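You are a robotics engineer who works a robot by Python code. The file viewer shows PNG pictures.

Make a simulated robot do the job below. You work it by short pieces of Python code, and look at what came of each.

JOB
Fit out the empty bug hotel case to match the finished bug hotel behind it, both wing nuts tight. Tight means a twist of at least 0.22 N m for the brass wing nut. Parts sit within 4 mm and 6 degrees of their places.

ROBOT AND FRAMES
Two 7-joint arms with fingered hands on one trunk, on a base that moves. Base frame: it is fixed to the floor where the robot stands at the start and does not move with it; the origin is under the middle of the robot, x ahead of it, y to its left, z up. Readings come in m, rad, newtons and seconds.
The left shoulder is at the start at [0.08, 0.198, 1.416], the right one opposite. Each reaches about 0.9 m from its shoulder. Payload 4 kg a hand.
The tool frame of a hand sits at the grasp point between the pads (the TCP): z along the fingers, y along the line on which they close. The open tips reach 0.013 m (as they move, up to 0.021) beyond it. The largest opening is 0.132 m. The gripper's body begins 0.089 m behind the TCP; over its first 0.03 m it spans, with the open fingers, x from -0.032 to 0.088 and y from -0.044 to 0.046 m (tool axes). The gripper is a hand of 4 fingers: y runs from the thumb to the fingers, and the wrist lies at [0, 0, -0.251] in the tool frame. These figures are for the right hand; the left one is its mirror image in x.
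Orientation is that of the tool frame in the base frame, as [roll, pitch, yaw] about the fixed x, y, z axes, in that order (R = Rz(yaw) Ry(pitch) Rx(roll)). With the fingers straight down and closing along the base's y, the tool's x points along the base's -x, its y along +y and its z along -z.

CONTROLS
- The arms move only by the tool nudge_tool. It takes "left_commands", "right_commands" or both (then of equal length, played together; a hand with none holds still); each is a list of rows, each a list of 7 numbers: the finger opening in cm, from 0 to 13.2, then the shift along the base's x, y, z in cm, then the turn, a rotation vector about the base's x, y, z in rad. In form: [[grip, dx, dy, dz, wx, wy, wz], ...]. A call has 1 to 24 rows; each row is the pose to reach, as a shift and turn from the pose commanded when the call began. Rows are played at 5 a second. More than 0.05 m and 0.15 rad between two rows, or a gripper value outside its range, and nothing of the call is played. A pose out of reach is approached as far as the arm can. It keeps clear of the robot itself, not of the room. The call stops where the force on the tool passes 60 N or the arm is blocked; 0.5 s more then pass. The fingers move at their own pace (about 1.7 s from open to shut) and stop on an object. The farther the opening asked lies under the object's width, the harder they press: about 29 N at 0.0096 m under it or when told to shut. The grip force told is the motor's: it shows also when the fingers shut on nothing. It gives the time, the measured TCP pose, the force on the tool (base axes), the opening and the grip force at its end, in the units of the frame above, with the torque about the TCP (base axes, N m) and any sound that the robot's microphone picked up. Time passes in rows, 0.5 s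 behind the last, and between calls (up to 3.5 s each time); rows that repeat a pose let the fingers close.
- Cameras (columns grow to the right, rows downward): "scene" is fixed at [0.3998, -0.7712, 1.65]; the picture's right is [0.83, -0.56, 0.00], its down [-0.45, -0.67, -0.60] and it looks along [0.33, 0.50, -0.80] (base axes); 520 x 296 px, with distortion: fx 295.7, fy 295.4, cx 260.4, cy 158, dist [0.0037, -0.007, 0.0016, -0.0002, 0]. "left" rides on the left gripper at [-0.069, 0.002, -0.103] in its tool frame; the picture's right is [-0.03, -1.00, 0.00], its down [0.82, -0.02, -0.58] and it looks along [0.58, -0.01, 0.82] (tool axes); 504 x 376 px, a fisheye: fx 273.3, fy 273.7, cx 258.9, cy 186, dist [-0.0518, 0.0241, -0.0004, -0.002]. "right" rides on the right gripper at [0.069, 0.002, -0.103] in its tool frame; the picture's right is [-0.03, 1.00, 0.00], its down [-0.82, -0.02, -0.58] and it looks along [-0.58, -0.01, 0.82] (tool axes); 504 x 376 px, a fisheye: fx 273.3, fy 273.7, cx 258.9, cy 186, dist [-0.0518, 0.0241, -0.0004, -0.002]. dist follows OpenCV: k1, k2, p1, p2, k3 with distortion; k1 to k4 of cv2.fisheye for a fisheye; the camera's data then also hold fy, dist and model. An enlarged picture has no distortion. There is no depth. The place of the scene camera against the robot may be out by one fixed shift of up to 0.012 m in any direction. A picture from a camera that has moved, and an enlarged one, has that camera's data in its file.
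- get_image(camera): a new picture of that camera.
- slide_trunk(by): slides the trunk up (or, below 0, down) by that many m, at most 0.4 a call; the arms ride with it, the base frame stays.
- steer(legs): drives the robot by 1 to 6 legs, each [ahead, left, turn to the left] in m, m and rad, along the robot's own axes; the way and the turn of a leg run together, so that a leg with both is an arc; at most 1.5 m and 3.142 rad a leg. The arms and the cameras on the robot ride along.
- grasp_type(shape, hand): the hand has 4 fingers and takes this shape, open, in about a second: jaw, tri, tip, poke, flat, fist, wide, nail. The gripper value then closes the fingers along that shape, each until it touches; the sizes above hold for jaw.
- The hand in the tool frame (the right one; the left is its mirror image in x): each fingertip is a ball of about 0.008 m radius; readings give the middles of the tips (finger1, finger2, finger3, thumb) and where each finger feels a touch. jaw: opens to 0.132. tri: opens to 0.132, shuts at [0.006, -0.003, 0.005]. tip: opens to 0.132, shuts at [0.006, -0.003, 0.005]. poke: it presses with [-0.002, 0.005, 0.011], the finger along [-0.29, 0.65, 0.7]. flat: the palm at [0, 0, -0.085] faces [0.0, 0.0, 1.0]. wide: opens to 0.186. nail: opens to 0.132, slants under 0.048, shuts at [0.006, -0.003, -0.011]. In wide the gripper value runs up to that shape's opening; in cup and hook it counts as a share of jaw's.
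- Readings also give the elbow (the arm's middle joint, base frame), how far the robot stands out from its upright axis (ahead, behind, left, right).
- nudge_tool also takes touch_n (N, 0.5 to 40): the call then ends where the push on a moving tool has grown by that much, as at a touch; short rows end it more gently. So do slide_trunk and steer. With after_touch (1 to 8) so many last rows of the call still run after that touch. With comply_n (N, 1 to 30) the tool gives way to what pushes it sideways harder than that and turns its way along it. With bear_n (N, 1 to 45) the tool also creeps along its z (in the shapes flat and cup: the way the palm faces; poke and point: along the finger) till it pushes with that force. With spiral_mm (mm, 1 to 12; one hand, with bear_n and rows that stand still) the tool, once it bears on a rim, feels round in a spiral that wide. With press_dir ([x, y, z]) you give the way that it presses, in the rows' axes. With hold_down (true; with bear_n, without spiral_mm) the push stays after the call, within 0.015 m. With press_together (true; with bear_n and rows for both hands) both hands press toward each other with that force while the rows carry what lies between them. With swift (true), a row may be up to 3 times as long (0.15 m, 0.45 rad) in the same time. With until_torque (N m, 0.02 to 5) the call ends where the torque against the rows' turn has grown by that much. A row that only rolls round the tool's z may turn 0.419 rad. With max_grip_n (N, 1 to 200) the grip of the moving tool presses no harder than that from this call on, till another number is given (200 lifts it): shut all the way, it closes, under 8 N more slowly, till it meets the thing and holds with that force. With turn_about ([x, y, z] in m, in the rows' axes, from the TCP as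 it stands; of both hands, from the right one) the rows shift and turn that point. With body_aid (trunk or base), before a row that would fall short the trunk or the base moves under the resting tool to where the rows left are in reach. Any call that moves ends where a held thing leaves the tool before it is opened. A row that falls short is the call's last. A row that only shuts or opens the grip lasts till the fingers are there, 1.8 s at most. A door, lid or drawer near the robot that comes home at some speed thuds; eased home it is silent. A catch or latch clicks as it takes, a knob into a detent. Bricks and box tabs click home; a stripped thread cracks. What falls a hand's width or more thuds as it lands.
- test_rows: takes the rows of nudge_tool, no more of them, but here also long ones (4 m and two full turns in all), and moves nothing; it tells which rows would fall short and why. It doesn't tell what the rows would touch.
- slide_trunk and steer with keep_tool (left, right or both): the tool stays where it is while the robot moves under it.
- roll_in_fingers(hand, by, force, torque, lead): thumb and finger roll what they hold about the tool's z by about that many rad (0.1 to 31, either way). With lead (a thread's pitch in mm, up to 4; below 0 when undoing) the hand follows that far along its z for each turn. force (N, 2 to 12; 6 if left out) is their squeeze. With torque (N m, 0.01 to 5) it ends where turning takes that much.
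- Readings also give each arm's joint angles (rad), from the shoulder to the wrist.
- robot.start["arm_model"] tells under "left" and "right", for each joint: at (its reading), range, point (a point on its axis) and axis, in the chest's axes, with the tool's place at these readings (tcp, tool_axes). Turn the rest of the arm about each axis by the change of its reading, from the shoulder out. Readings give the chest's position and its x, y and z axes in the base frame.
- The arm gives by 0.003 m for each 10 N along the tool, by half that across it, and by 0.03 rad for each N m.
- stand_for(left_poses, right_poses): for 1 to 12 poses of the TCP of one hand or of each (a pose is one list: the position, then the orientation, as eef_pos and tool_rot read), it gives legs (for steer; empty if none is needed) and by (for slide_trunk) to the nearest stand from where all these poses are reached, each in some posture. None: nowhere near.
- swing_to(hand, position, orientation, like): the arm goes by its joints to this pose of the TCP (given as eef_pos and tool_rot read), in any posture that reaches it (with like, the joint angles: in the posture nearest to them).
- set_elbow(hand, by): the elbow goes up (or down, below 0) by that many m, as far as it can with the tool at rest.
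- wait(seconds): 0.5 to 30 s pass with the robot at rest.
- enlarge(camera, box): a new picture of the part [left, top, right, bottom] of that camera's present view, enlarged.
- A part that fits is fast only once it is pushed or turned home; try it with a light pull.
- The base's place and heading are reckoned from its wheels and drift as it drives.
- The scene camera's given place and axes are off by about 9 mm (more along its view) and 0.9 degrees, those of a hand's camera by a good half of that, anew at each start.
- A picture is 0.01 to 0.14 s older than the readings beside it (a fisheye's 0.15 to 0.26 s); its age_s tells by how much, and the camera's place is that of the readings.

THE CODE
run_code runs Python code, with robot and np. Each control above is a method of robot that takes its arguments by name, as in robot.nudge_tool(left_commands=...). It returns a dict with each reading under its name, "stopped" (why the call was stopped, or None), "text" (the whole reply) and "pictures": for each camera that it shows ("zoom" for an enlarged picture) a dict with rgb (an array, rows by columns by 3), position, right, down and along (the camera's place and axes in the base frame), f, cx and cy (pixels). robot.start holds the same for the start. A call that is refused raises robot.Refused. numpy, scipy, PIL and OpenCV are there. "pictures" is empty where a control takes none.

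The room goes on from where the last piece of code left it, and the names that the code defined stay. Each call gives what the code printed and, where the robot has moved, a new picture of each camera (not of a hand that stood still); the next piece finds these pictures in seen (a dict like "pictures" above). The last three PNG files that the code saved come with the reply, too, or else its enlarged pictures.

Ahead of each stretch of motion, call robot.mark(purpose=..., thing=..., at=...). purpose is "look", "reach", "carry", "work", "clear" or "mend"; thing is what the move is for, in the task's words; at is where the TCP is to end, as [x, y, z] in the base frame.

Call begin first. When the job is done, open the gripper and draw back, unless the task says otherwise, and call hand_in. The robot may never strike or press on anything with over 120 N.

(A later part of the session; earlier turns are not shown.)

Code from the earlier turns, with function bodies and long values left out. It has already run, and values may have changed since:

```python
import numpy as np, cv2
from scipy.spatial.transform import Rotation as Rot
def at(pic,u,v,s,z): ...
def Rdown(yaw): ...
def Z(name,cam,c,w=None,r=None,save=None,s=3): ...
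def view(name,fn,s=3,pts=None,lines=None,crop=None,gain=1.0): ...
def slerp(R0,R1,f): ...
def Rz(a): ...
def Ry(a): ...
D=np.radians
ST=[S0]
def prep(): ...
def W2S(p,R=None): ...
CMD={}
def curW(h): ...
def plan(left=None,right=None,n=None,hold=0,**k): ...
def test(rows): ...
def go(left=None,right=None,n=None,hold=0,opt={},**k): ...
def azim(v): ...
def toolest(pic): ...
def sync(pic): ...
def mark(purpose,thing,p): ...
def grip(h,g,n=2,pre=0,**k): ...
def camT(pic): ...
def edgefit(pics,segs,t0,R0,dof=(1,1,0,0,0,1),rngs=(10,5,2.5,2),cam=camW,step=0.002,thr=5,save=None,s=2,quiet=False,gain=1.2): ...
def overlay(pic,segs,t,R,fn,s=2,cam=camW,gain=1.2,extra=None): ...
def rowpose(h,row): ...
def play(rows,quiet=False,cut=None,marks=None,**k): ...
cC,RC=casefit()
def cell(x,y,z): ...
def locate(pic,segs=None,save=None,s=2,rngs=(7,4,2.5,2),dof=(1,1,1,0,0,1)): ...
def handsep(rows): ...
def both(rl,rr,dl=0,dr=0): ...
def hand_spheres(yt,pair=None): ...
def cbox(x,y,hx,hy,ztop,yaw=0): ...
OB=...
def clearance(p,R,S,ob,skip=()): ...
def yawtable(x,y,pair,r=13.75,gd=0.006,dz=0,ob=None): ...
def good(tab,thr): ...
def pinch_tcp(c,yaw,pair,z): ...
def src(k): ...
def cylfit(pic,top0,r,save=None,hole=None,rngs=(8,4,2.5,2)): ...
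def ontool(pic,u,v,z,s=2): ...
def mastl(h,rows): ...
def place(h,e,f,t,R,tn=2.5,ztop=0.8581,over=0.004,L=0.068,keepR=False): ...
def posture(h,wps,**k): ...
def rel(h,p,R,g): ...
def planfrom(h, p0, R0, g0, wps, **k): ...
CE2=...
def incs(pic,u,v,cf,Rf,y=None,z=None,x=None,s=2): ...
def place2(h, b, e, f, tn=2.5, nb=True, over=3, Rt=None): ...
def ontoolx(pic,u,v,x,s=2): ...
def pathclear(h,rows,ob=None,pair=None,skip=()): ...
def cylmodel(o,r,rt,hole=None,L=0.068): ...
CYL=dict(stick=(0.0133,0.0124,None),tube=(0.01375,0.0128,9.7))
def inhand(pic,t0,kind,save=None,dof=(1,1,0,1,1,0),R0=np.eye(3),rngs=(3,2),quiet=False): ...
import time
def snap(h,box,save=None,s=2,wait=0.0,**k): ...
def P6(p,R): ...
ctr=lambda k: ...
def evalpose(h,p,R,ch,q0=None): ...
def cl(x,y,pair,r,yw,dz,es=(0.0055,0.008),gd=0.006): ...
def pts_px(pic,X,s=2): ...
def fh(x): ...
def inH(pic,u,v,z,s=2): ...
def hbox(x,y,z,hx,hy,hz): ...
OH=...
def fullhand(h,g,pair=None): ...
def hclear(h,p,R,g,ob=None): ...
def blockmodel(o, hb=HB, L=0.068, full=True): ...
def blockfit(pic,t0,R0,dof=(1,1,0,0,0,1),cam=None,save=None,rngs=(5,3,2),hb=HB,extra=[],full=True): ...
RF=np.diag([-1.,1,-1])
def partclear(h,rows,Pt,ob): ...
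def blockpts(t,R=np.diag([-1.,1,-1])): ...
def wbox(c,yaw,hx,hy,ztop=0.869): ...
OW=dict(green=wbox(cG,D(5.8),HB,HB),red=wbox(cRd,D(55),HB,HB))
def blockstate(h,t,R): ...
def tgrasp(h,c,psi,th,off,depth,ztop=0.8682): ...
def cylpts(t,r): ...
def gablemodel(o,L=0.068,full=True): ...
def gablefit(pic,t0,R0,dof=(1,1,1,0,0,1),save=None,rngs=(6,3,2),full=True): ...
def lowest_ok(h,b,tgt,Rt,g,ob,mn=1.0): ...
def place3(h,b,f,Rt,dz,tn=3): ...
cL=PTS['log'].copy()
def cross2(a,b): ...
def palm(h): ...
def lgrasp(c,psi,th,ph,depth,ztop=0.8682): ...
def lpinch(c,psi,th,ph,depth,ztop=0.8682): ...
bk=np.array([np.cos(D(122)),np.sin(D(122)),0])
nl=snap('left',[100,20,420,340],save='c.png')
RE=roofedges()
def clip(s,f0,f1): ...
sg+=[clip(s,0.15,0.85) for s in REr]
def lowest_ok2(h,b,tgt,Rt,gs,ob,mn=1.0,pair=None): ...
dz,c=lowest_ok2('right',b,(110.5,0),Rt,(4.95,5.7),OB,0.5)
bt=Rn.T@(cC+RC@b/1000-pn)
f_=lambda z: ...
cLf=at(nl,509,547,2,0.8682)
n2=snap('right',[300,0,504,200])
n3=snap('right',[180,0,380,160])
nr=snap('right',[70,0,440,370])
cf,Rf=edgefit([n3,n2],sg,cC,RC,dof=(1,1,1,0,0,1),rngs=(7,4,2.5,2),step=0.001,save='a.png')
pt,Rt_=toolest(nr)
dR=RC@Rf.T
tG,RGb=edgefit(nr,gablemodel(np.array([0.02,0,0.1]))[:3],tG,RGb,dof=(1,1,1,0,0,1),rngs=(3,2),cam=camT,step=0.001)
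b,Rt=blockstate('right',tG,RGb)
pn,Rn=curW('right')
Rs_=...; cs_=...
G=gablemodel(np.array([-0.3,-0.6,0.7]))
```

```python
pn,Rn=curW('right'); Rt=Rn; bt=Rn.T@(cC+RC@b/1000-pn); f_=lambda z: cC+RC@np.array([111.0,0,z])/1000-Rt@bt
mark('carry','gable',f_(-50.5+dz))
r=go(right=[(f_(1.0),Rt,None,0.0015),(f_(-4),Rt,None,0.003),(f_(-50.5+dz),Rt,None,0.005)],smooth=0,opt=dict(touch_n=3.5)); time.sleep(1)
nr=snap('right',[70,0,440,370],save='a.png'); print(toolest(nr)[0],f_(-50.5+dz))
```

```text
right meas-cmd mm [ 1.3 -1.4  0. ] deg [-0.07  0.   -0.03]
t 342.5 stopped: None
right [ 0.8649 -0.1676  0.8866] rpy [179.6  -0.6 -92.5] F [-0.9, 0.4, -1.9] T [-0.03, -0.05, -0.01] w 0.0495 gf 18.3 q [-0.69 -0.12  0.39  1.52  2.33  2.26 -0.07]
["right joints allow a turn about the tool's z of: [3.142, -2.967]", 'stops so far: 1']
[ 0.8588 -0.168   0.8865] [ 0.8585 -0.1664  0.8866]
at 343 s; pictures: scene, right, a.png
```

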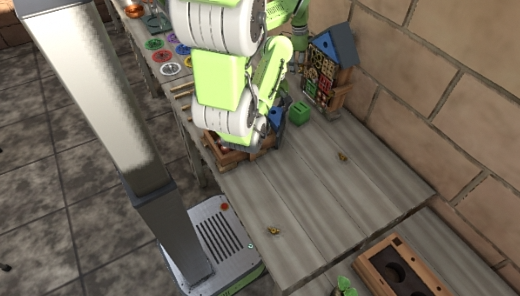

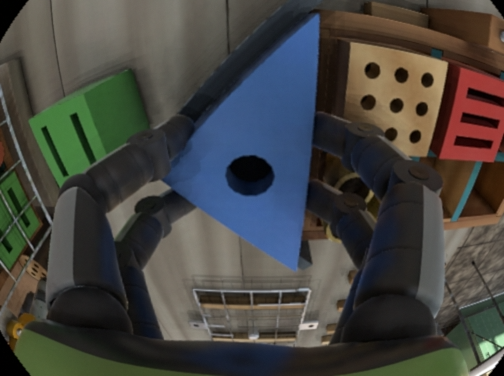

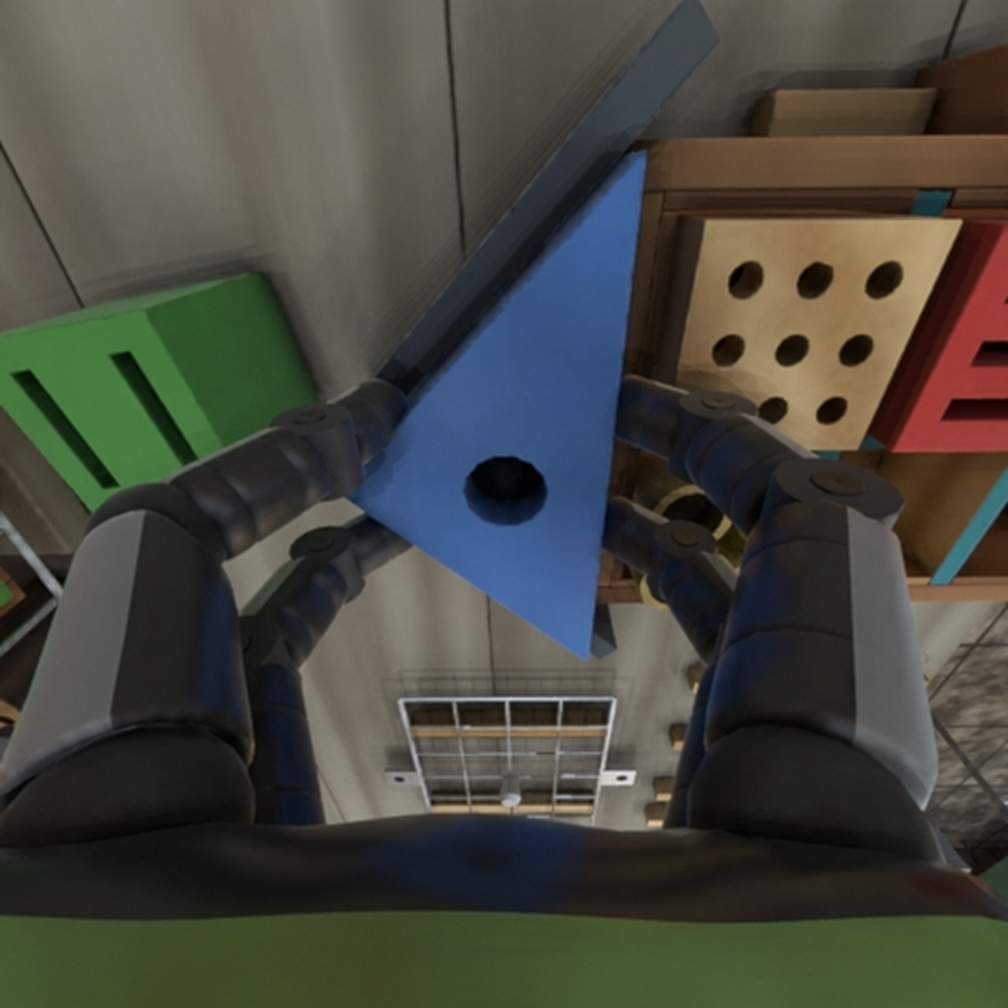

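```python
OB['gable']=cbox(134,0,24,45,17.5)
pn,Rn=curW('right'); cG=ctr('gr')
pGr,RGr=tgrasp('right',cG,5.8,0,0,0.0058); pw=pGr+[-0.03,-0.03,0.04]
rr=[rel('right',pn,Rn,5.8)]*2+[rel('right',pn+[0,0,0.001],Rn,5.8)]+planfrom('right',pn+[0,0,0.001],Rn,5.8,[(pn+[0,0,0.008],Rn,5.8,0.008),(pn+[0,0,0.03],Rn,5.8,0.02),(pw+[-0.04,-0.005,0.012],Rdown(D(45)),6.2,0.04),(pw,RGr,6.6,0.03)],smooth=0.6)
print(test({'right':rr}),[hclear('right',*rowpose('right',x),x[0])[0] for x in rr],min(handsep(both([[6.4,0,0,0,0,0,0]],rr))))
mark('clear','gable',pw); r=play({'right':rr})
nl=snap('left',[100,20,420,340]); sync(nl); cLf=at(nl,509,547,2,0.8682); print(cLf)
pLg,RLg=lpinch(cLf,122,9,0,0.0065); print(hclear('left',pLg,RLg,6.1))
mark('reach','log',pLg)
r=go(left=[(pLg+[0,0,0.018]+bk*0.002,RLg,6.2,0.005),(pLg,RLg,6.1,0.004)],smooth=0.3,opt=dict(touch_n=3)); time.sleep(1)
nl=snap('left',[130,60,390,320],save='a.png'); nr=snap('right',[100,10,410,320],save='b.png')
```

```text
every row is in reach
right fingertips at the last pose, as now bent (base frame): [[0.928, -0.182, 0.903], [0.964, -0.178, 0.904], [0.971, -0.244, 0.903], [0.934, -0.246, 0.903]] [104.7, 104.7, 104.5, 104.0, 102.9, 99.1, 89.7, 80.7, 72.3, 61.0, 53.9, 48.9, 45.2, 42.5, 40.6, 39.2, 37.9] 256
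right meas-cmd mm [ 0.7  0.4 -0.1] deg [-0.17  0.21 -0.03]
t 347.0 stopped: None
right [ 0.9492 -0.2113  0.9073] rpy [-179.9   -0.2 -173.8] F [0.8, 0.4, 0.3] T [0.0, 0.0, 0.03] w 0.0649 gf 0.1 q [-0.47  0.08  0.27  1.48  2.28  2.33  1.08]
["right joints allow a turn about the tool's z of: [1.92, -4.189]", 'stops so far: 1']
sync left est-meas [ 0.3 -0.2 -0.3] [-0.03 -0.03 -0.01]
[ 1.1262 -0.0457  0.8682]
(11.0, 'hpost')
left meas-cmd mm [ 0.7 -0.2 -0. ] deg [-0.08 -0.08  0.19]
t 349.1 stopped: None
left [ 1.1212 -0.0281  0.8638] rpy [180.   -9.1 -57.4] F [0.4, 0.3, 0.3] T [0.0, 0.01, -0.06] w 0.0616 gf 0.1 q [0.02 0.53 0.09 0.89 2.75 1.71 0.01]
["left joints allow a turn about the tool's z of: [2.967, -2.967]", 'stops so far: 1']
at 349 s; pictures: scene, right, left, a.png, b.png
```

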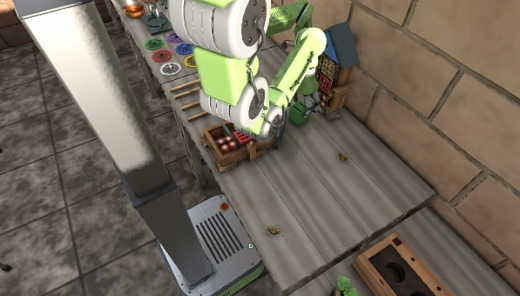

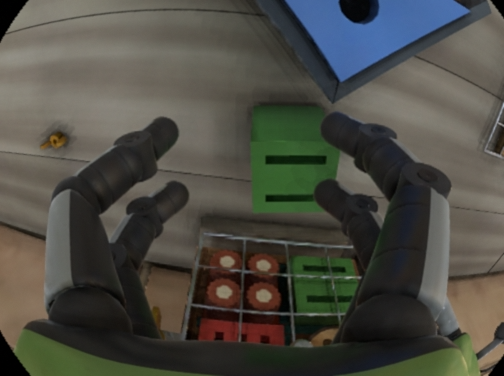

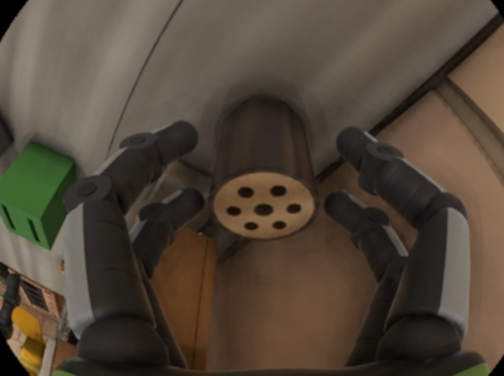

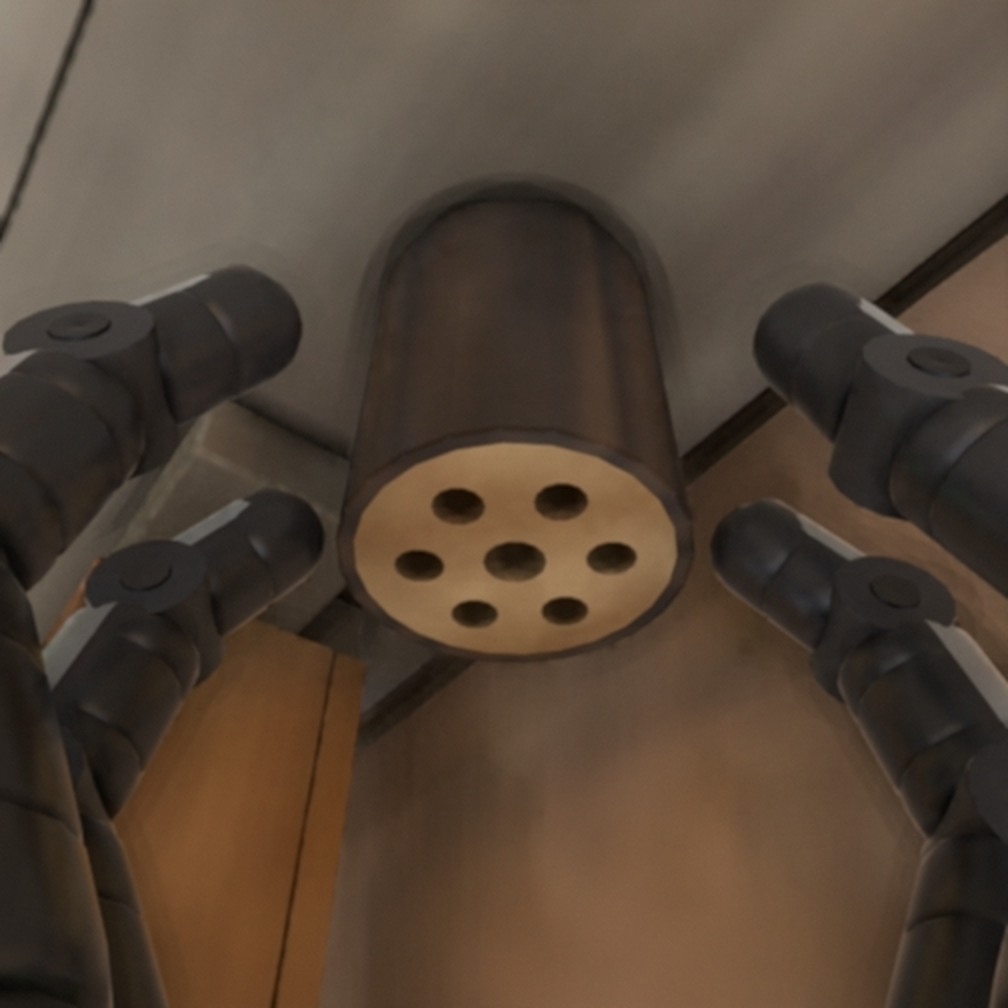

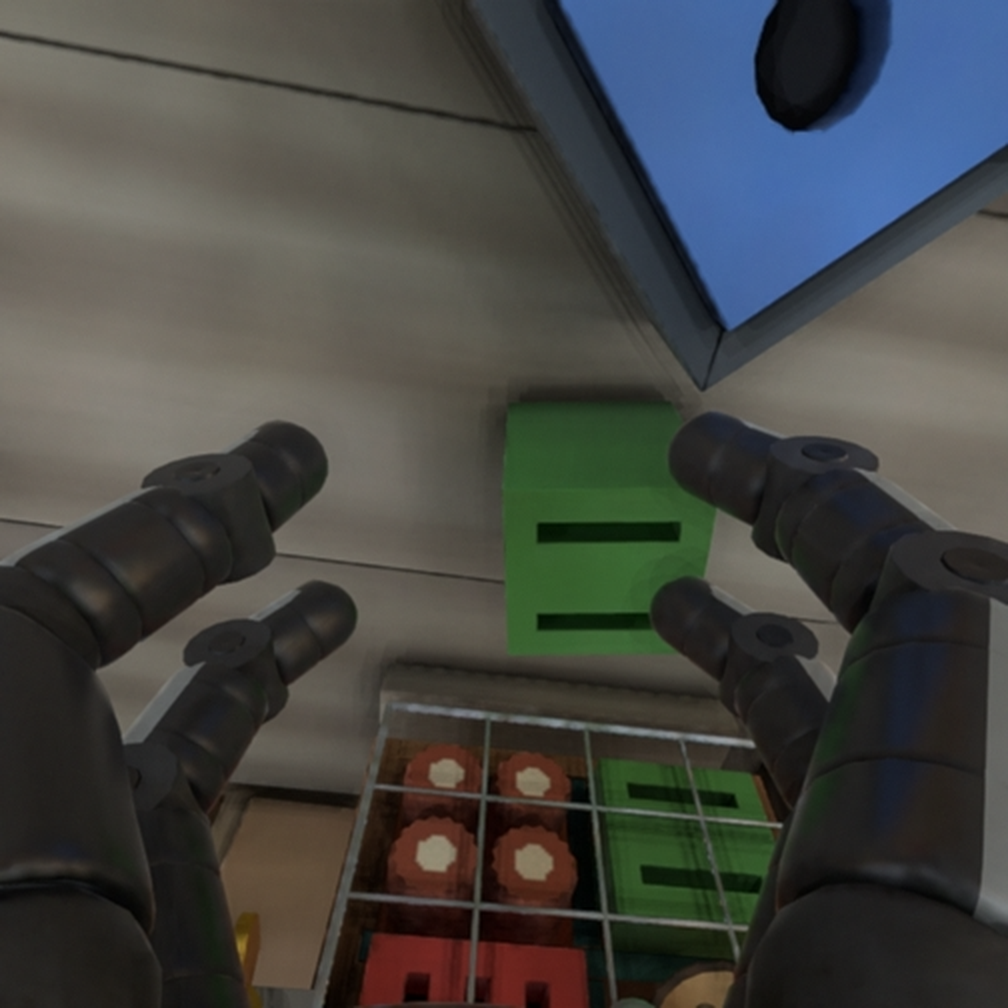

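```python
CYL['log']=(0.0275,0.0275,25.2)
tL,RL=inhand(nl,ontool(nl,514,561,-0.0015),'log','a.png',dof=(1,1,1,0,0,0),R0=Ry(D(-9)),rngs=(4,2))
print(ontool(nl,514,561,tL[2]))
sync(nr)
tGr,RGn=blockfit(nr,np.array([cG[0],cG[1],0.8682]),Rz(D(5.8)),hb=0.0275,save='b.png',rngs=(8,4,2)); print(tGr,np.degrees(azim(RGn[:,0])),cG)
```

```text
fit ['l121'] shift mm [-0.04  0.01 -0.01] deg [0. 0. 0.] inl 283 / 349 / 460 rms 0.45
top [18.7  0.5  0. ] bottom [ 8.   0.5 67.2]
[0.0186 0.0004 0.    ]
sync right est-meas [ 0.  -0.5  0.2] [-0.01  0.01  0.  ]
fit ['r122'] shift mm [ 0.32 -0.56  0.  ] deg [ 0.    0.   -0.12] inl 247 / 295 / 411 rms 0.4
[ 0.9734 -0.1831  0.8682] 5.678914691790605 [ 0.9731 -0.1825  0.868 ]
at 349 s; pictures: a.png, b.png
```

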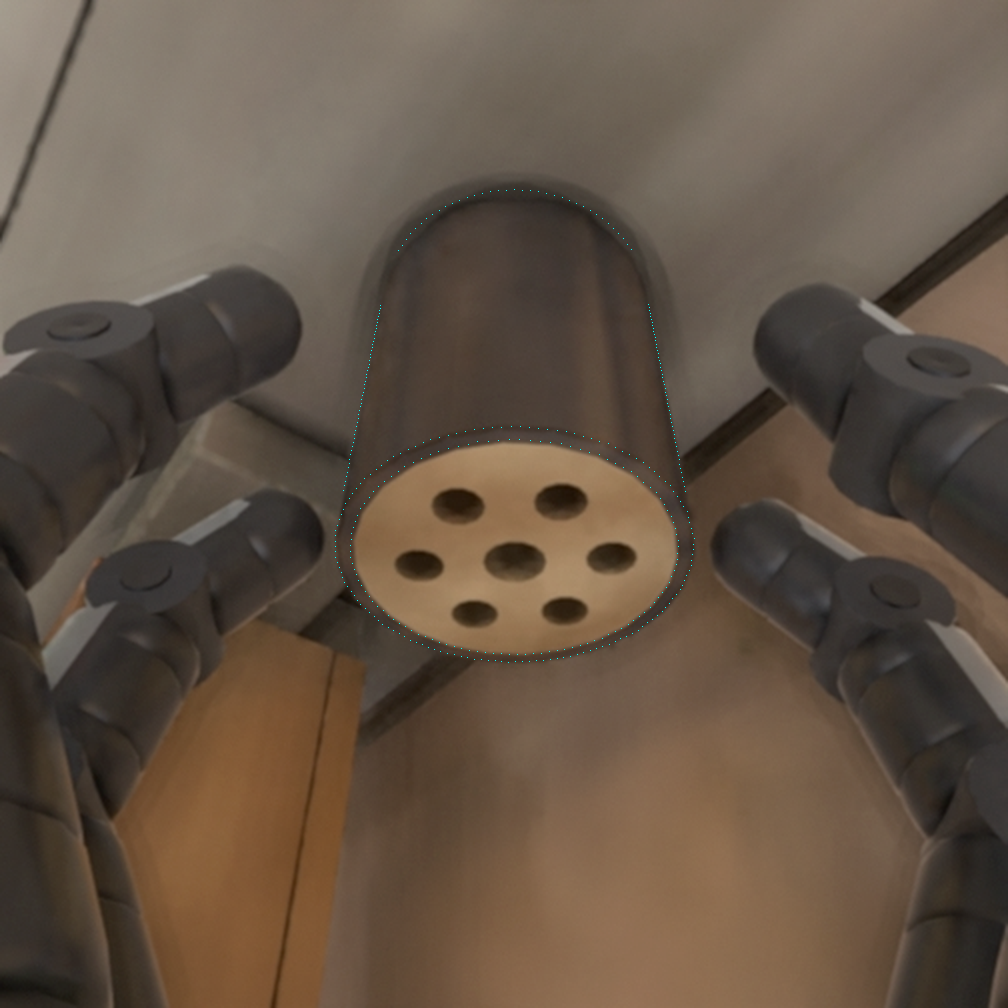

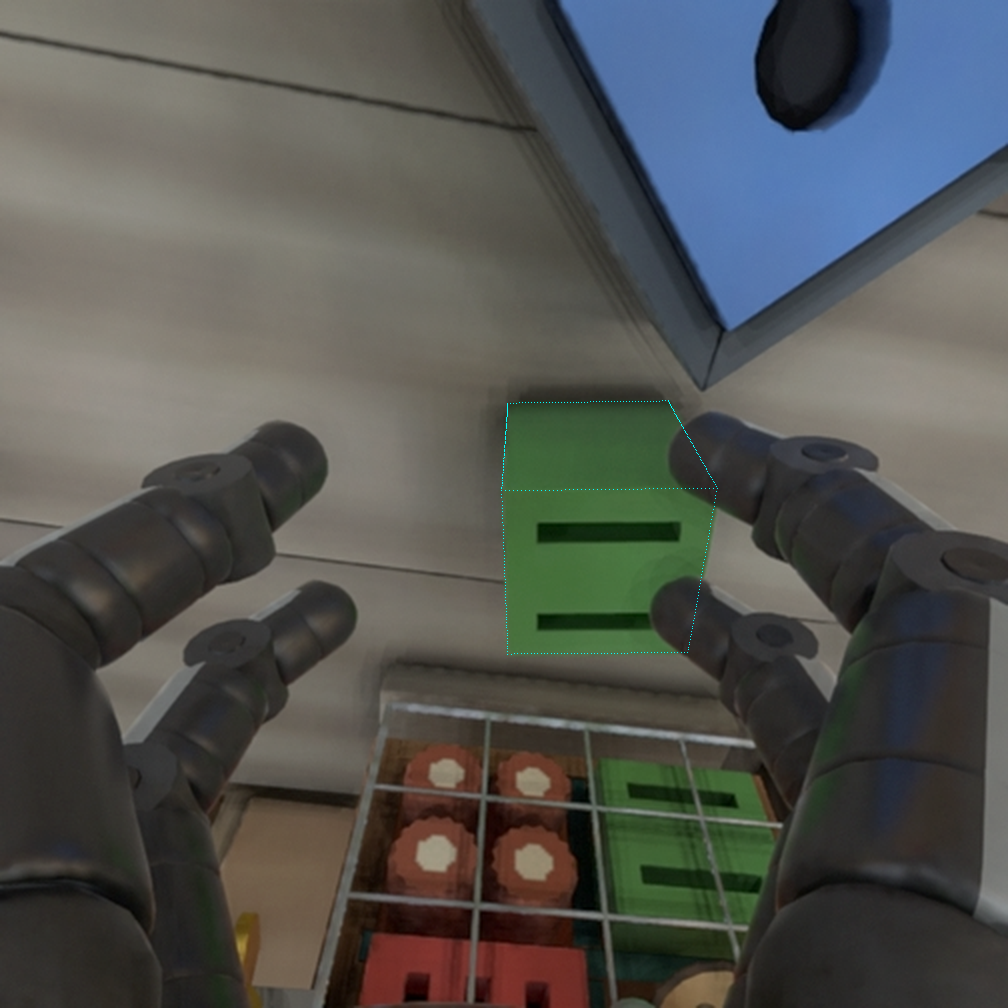

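```python
pl,Rl=curW('left'); pl2=pl+Rl@[-0.001,0.0004,0.0003]
mark('reach','log',pl2)
r=play({'left':[rel('left',pl2,Rl,5.7)]+[rel('left',pl2,Rl,3.8)]*4},max_grip_n=16); print(r['left_touch'],r['left_fingertips'])
pl,Rl=curW('left'); pP,RP=lpinch(cell(0,32.9,0),170.8,9,0,0.0065,0.8581+0.008+0.068)
tL=np.array([0.019,0,-0.0014]); RL=Ry(D(-9))
rl=plan(left=[(pl+[0,0,0.008],Rl,3.8,0.006),(pl+[0,0,0.03]+bk*0.012,Rl,3.8,0.015),(np.array([1.07,0.025,0.94]),Rl,3.8,0.035),(np.array([0.95,0.03,0.965]),slerp(Rl,RP,0.3),3.8,0.048),(pP+[0.04,0.015,0.038],RP,3.8,0.045),(pP+[0,0,0.028],RP,3.8,0.025),(pP,RP,3.8,0.012)],smooth=0.5,hold=1)['left']
pGr,RGr=tgrasp('right',tGr,5.7,0,0.003,0.0058)
rr=plan(right=[(pGr+[-0.004,-0.002,0.026],RGr,6.6,0.012),(pGr+[0,0,0.016],RGr,6.6,0.007),(pGr,RGr,6.4,0.006)],smooth=0.4)['right']
rows=both(rl,rr,dr=max(0,len(rl)-len(rr)-1)); print(len(rl),len(rr),test(rows)); print(handsep(rows))
print([hclear('left',*rowpose('left',x),5.2)[0] for x in rows['left']],[hclear('right',*rowpose('right',x),x[0])[0] for x in rows['right']])
lp=np.array([(.0275*np.cos(a),.0275*np.sin(a),z) for a in np.arange(16)*np.pi/8 for z in(.068,.05,.03)])@RL.T+tL
print(partclear('left',rows['left'],lp,{**OB,**OW,**OH}))
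```

```text
left meas-cmd mm [0.8 0.4 1.6] deg [-0.14 -0.2   0.2 ]
t 351.6 stopped: None
left [ 1.1205 -0.0269  0.865 ] rpy [-179.9   -9.2  -57.4] F [0.2, 0.1, 1.8] T [0.01, 0.03, 0.0] w 0.0413 gf 0.1 q [0.02 0.53 0.1  0.89 2.75 1.72 0.01]
["left joints allow a turn about the tool's z of: [2.967, -2.967]", 'stops so far: 1']
[None, [0.0174, 0.0272, 0.0061], [0.019, -0.0264, 0.006], None] [[-0.018, 0.0266, 0.0047], [0.0181, 0.0333, 0.006], [0.0183, -0.0331, 0.0054], [-0.018, -0.0269, 0.005]]
20 9 every row is in reach
left fingertips at the last pose, as now bent (base frame): [[0.688, -0.147, 0.922], [0.723, -0.158, 0.927], [0.733, -0.093, 0.927], [0.696, -0.093, 0.922]]
right fingertips at the last pose, as now bent (base frame): [[0.954, -0.145, 0.863], [0.99, -0.141, 0.863], [0.998, -0.221, 0.862], [0.962, -0.224, 0.862]]
[252, 253, 254, 256, 261, 263, 251, 243, 231, 212, 192, 178, 179, 194, 214, 229, 234, 235, 235, 235]
[11.5, 12.6, 14.5, 20.9, 39.0, 54.9, 68.7, 91.2, 113.7, 128.3, 147.7, 176.1, 210.1, 245.6, 271.9, 289.5, 293.5, 293.5, 293.6, 293.6] [37.3, 37.3, 37.3, 37.3, 37.3, 37.3, 37.3, 37.3, 37.3, 37.3, 33.7, 26.8, 20.0, 16.8, 15.7, 15.1, 15.3, 15.6, 15.6, 15.6]
[(25, 'hbase'), (26, 'hbase'), (30, 'hbase'), (41, 'hbase'), (59, 'hbase'), (67, 'hnutL'), (66, 'hnutL'), (77, 'hnutL'), (92, 'hnutL'), (77, 'roofL'), (43, 'roofL'), (33, 'roofL'), (27, 't3'), (25, 'studL'), (18, 'studL'), (18, 't1'), (12, 'red'), (10, 'red'), (7, 'rim'), (7, 'rim')]
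at 352 s; pictures: scene, left
```

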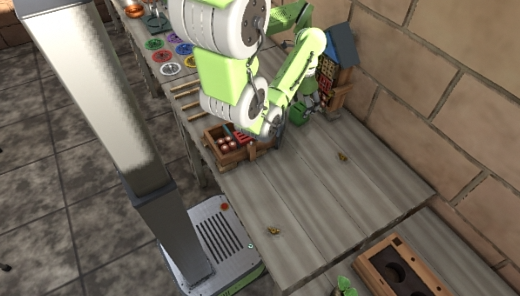

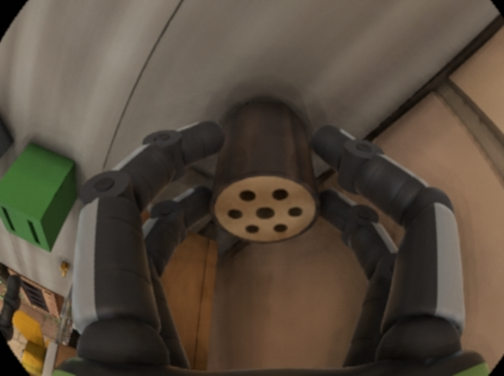

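```python
r=grip('left',1.0,n=3,max_grip_n=16); time.sleep(0.8)
nl=snap('left',[130,60,390,320],save='a.png')
```

```text
t 357.5 stopped: None
left [ 1.1205 -0.026   0.8633] rpy [-179.9   -9.1  -57.4] F [0.2, 0.3, -0.4] T [0.01, 0.02, -0.01] w 0.03 gf 15.3 q [0.02 0.53 0.09 0.89 2.75 1.71 0.01]
["left joints allow a turn about the tool's z of: [2.967, -2.967]", 'stops so far: 1']
tips [[-0.0183, 0.0033, -0.0018], [0.0185, 0.0326, 0.0049], [0.0184, -0.033, 0.0049], [-0.0189, -0.0091, -0.0002]] touch [None, [0.0178, 0.0272, 0.0052], [0.0186, -0.0279, 0.0047], None]
at 358 s; pictures: scene, left, a.png
```

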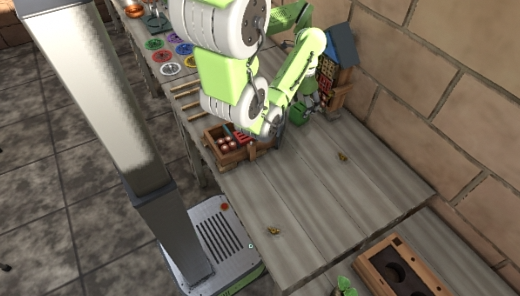

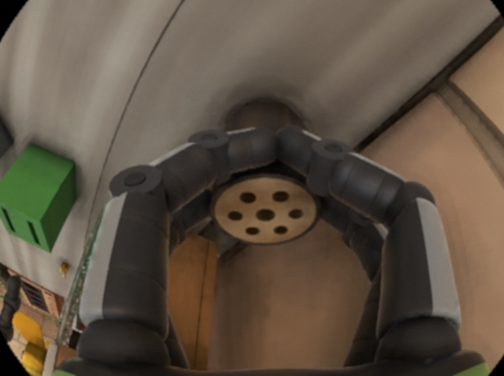

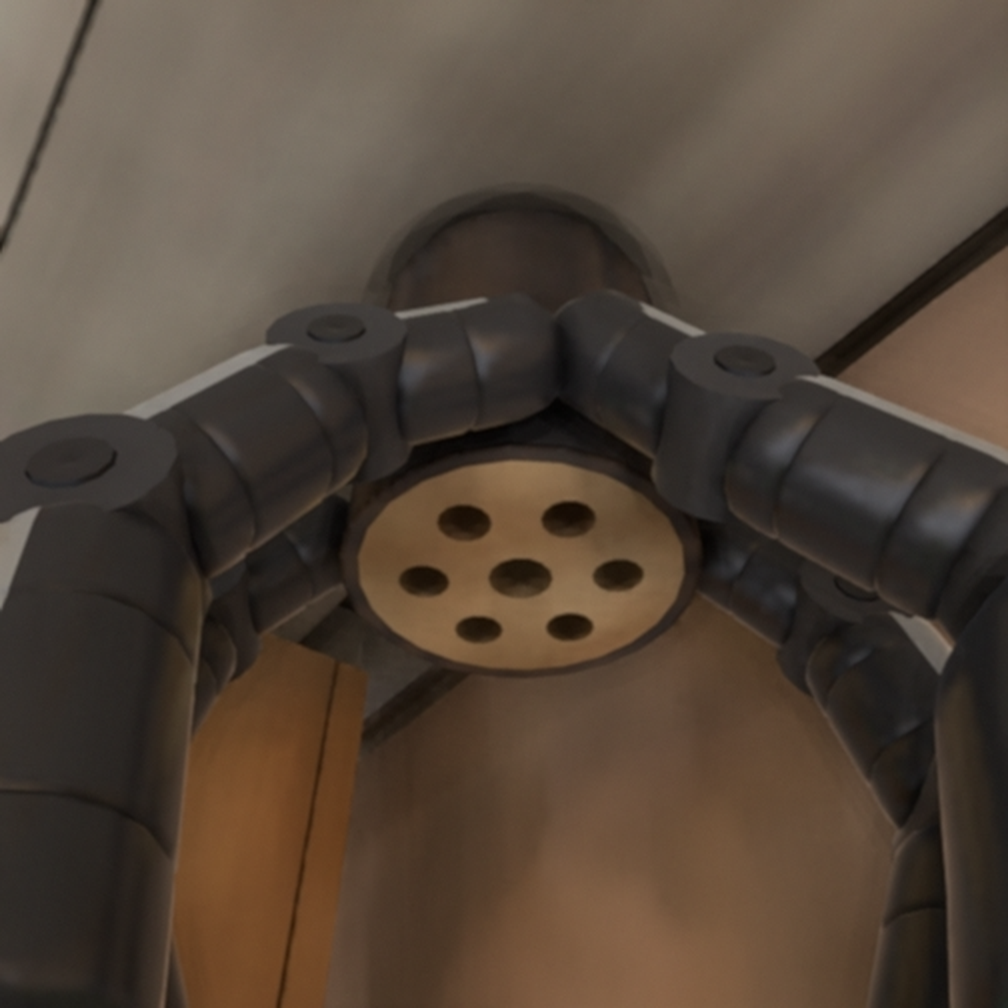

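```python
for x in rows['left']: x[0]=1.0
mark('carry','log',pP-[0,0,0.04]); r=play(rows); print(r['left_touch']); time.sleep(1.2)
nl=snap('left',[90,10,430,350],save='a.png'); pn,Rn=locate(nl,CE2,save='b.png')
nr=snap('right',[110,20,390,300],save='c.png')
```

```text
left meas-cmd mm [-0.   0.8  0.4] deg [-0.03  0.01  0.09]
right meas-cmd mm [ 0.4 -0.6 -0.2] deg [-0.06 -0.29 -0.22]
t 362.4 stopped: None
left [ 0.7094 -0.1221  0.9301] rpy [180.   -9.   -8.7] F [0.2, 0.2, -0.8] T [0.0, 0.05, 0.03] w 0.0299 gf 15.6 q [-0.91 -0.7   0.17  2.35  2.3   2.12  1.57]
right [ 0.976  -0.1829  0.8672] rpy [-179.9    0.3 -174.1] F [-0.2, 0.4, -0.2] T [-0.01, -0.02, 0.0] w 0.0645 gf 0.0 q [-0.5   0.26  0.13  1.29  2.44  2.06  1.28]
["left joints allow a turn about the tool's z of: [4.712, -1.396]", "right joints allow a turn about the tool's z of: [1.745, -4.363]", 'stops so far: 1']
[None, [0.0183, 0.0267, 0.0053], [0.0188, -0.028, 0.0049], None]
fit ['l124'] shift mm [0.67 1.01 0.65] deg [ 0.    0.   -0.17] inl 494 / 670 / 1300 rms 0.41
at 365 s; pictures: scene, right, left, a.png, b.png, c.png
```

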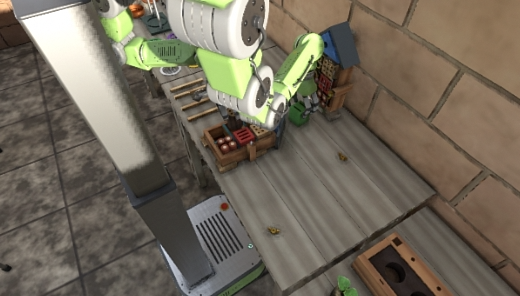

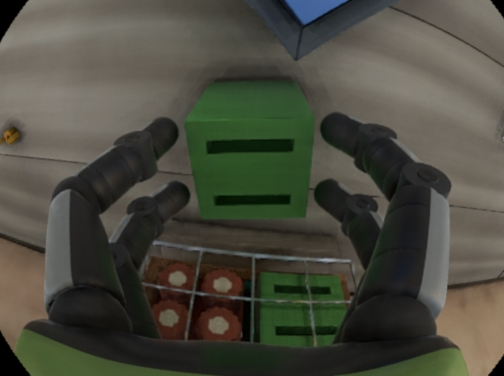

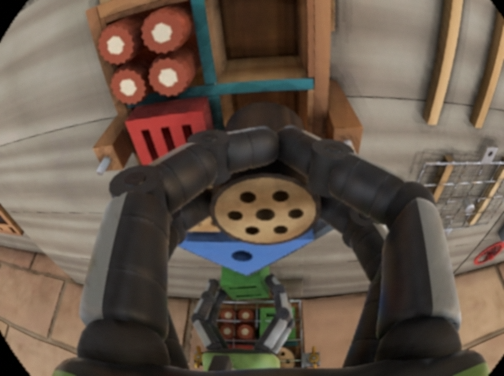

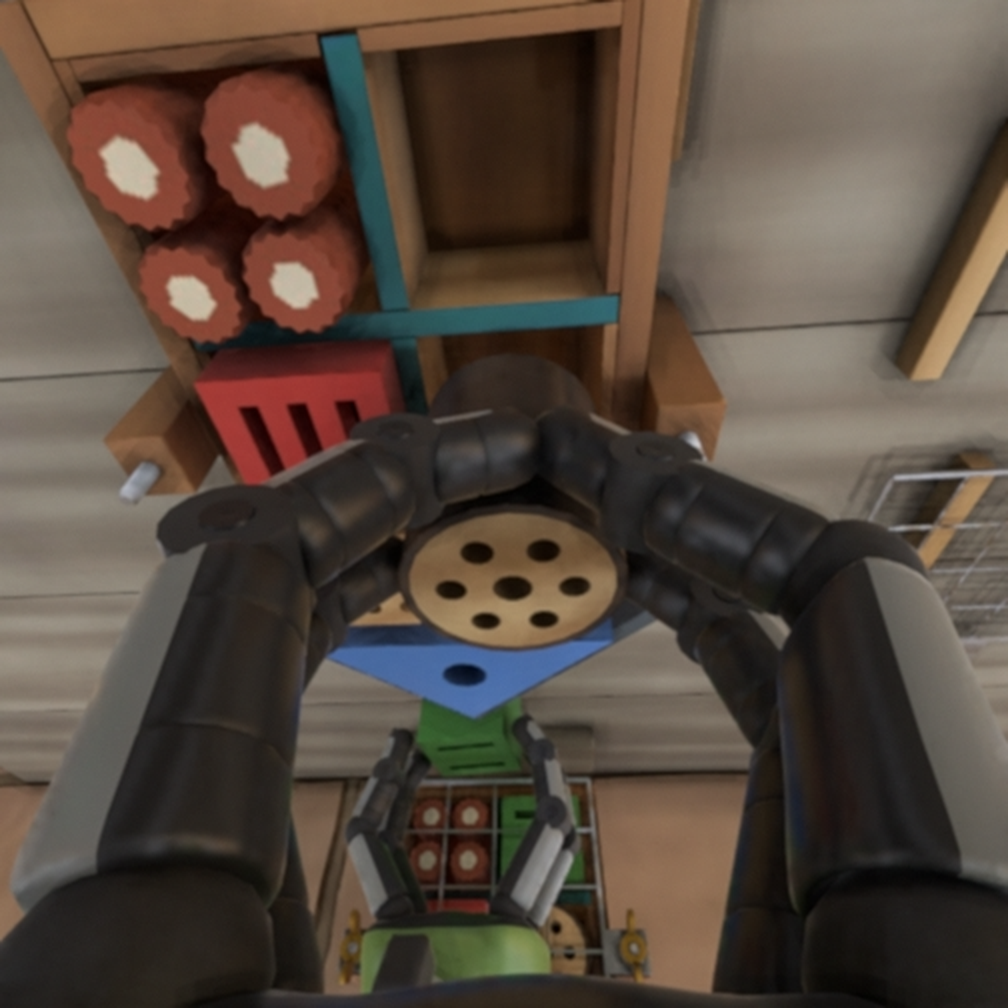

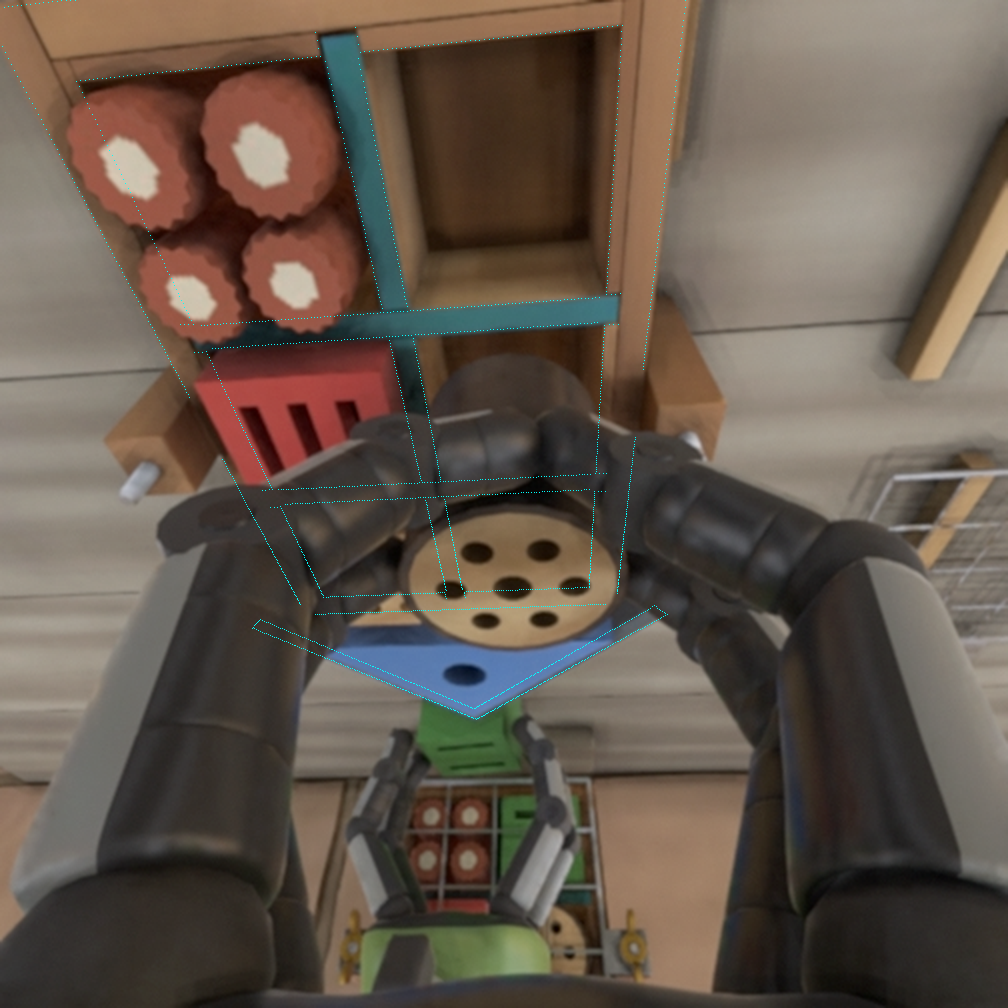

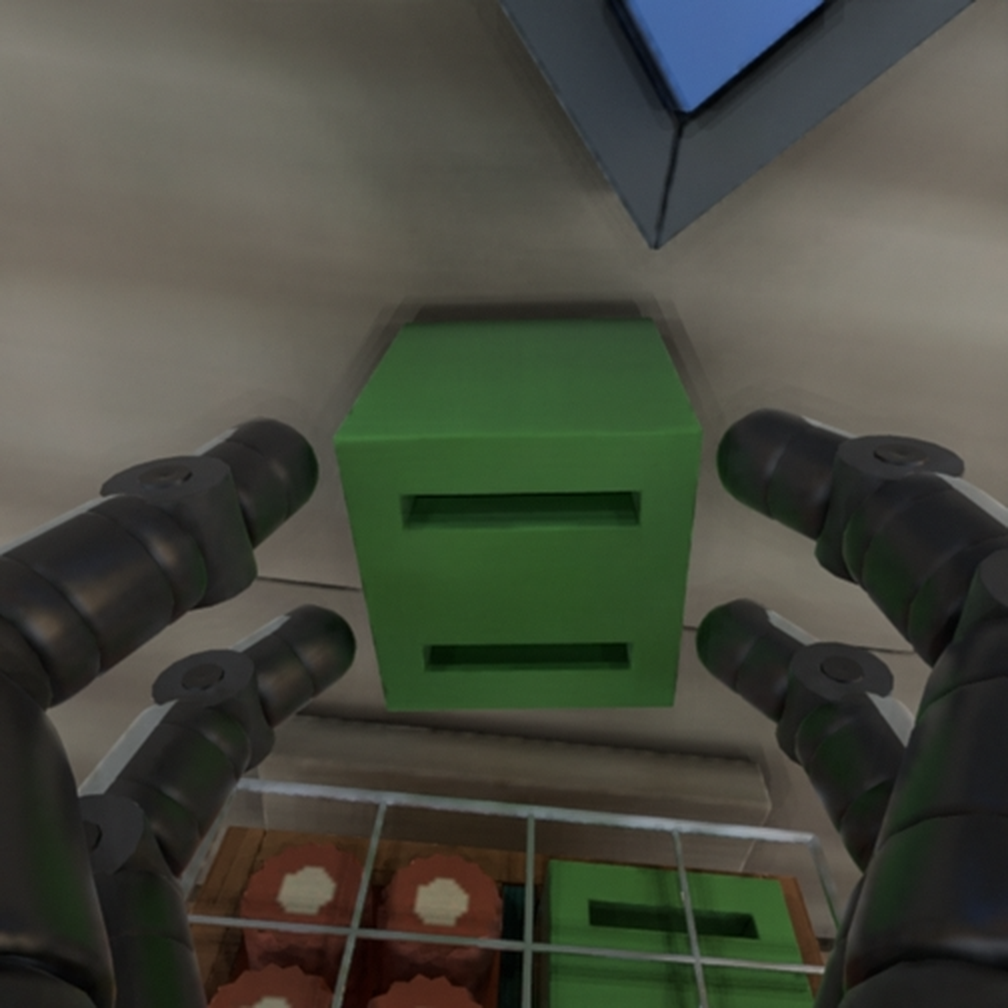

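```python
CYL['log']=(0.0272,0.0272,24.8)
nl=snap('left',[90,10,430,350]); pn,Rn=locate(nl,CE2); n2=snap('left',[185,80,345,260])
tL,RL=inhand(n2,ontoolx(nl,512,588,0.019),'log','a.png',dof=(1,1,1,1,1,0),R0=Ry(D(-9)),rngs=(5,3))
b=RC.T@(pn+Rn@(tL+RL[:,2]*.068)-cC)*1000; print(b,RC.T@Rn@RL[:,2], RC.T@(pn+Rn@tL-cC)*1000)
cf,Rf=edgefit(nl,CE2,cC,RC,dof=(1,1,1,0,0,1),rngs=(7,4,2.5,2),step=0.001)
print('bottom near rim',incs(nl,512,355,cf,Rf,z=b[2]),incs(nl,450,376,cf,Rf,z=b[2]),incs(nl,577,380,cf,Rf,z=b[2]))
zt=b[2]+68; c0=incs(nl,512,588,cf,Rf,z=zt); print([np.round(np.degrees(azim(incs(nl,u,v,cf,Rf,z=zt)-c0))%60,1) for u,v in((477,552),(543,550),(574,586),(543,619),(485,621),(451,590))])
tS,RSt=blockfit(nr,np.array([-0.003,0,-0.001]),RF,dof=(1,1,1,0,0,1),cam=camT,hb=0.0275); print(tS,RSt)
```

```text
fit ['l126'] shift mm [0.66 1.02 0.68] deg [ 0.    0.   -0.15] inl 506 / 669 / 1300 rms 0.43
fit ['l127'] shift mm [ 0.26 -0.01  0.29] deg [0.16 0.15 0.  ] inl 247 / 292 / 460 rms 0.48
top [20.4 -0.4 -1.8] bottom [10.2 -0.3 65.4]
[ 1.0286 32.1765  8.2498] [ 0.0067 -0.0038 -1.    ] [ 0.5733 32.435  76.2478]
fit ['l126'] shift mm [0.67 1.02 0.68] deg [ 0.    0.   -0.15] inl 1028 / 1343 / 2618 rms 0.44
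bottom near rim [-25.   34.    8.2] [-19.5  14.6   8.2] [-15.5  53.3   8.2]
[np.float64(28.3), np.float64(29.4), np.float64(29.6), np.float64(28.8), np.float64(29.0), np.float64(29.6)]
fit ['r125'] shift mm [ 1.56  0.66 -0.74] deg [ 0.    0.   -0.17] inl 328 / 381 / 411 rms 0.37
[-0.0014  0.0007 -0.0017] [[-1.     0.003  0.   ]
 [ 0.003  1.     0.   ]
 [ 0.     0.    -1.   ]]
at 368 s; pictures: a.png
```

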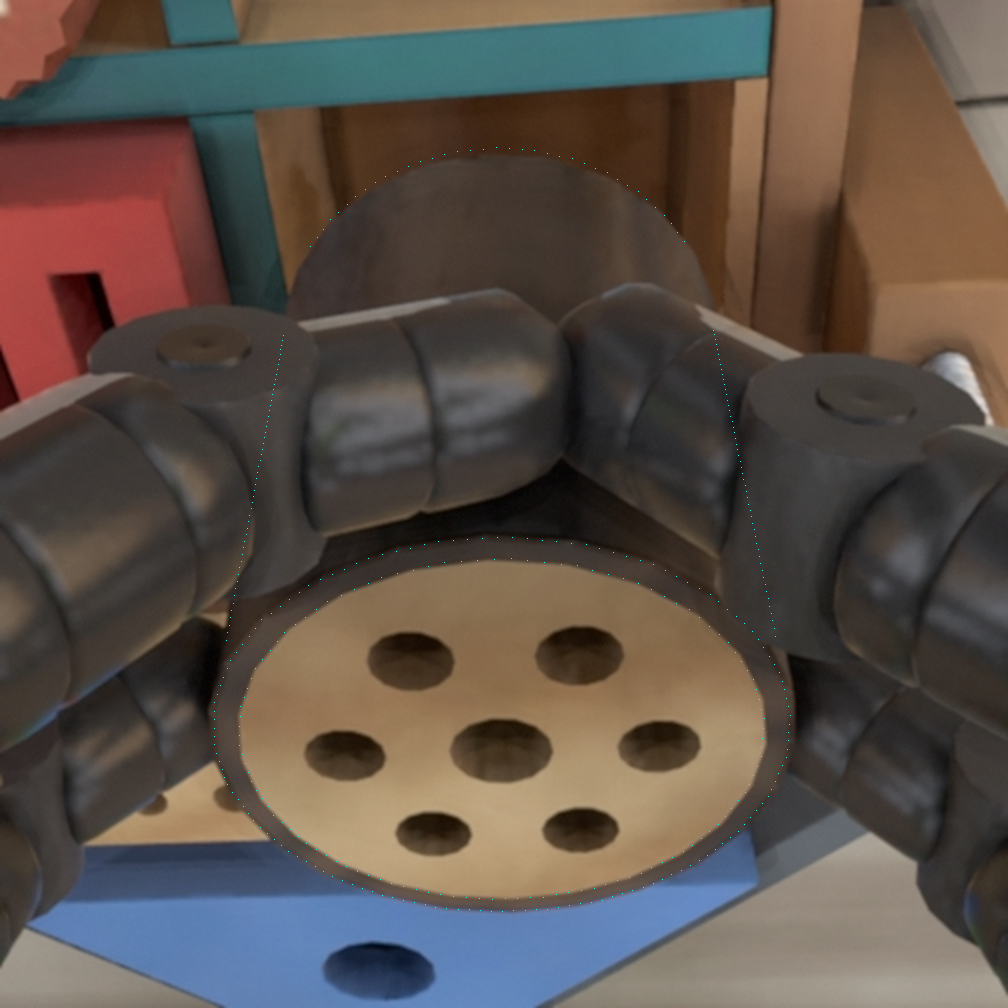

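```python
b=np.array([1.3,32.2,8.2]); Rt=Rn
pn,Rn=curW('left'); bt=Rn.T@(cC+RC@b/1000-pn)
for dz in np.arange(0,32.):
    p=cC+RC@np.array([0,32.9,-50.5+dz])/1000-Rn@bt; c=min(clearance(p,Rn,hand_spheres(y,1),OB) for y in(0.033,0.037))
    if c[0]>0.0005: break
print(dz,c)
mark('carry','log',p)
r=place3('left',b,(0,32.9),Rn,dz); time.sleep(1)
nl=snap('left',[90,10,430,350],save='a.png'); pn,Rn=locate(nl,CE2); print(RC.T@(pn+Rn@tL-cC)*1000)
```

```text
19.0 (np.float64(0.001319653894722893), 'red')
left meas-cmd mm [0.3 1.8 1.5] deg [ 0.11 -0.01 -0.21]
t 370.1 stopped: None
left [ 0.7076 -0.1211  0.8912] rpy [180.   -9.   -8.8] F [0.1, -0.5, -1.5] T [-0.02, 0.04, 0.0] w 0.0299 gf 16.0 q [-0.91 -0.67  0.09  2.28  2.41  1.93  1.69]
["left joints allow a turn about the tool's z of: [4.712, -1.222]", 'stops so far: 1']
fit ['l128'] shift mm [0.23 0.93 1.69] deg [ 0.    0.   -0.28] inl 525 / 687 / 1300 rms 0.5
[-0.8354 33.2133 36.604 ]
at 371 s; pictures: scene, left, a.png
```

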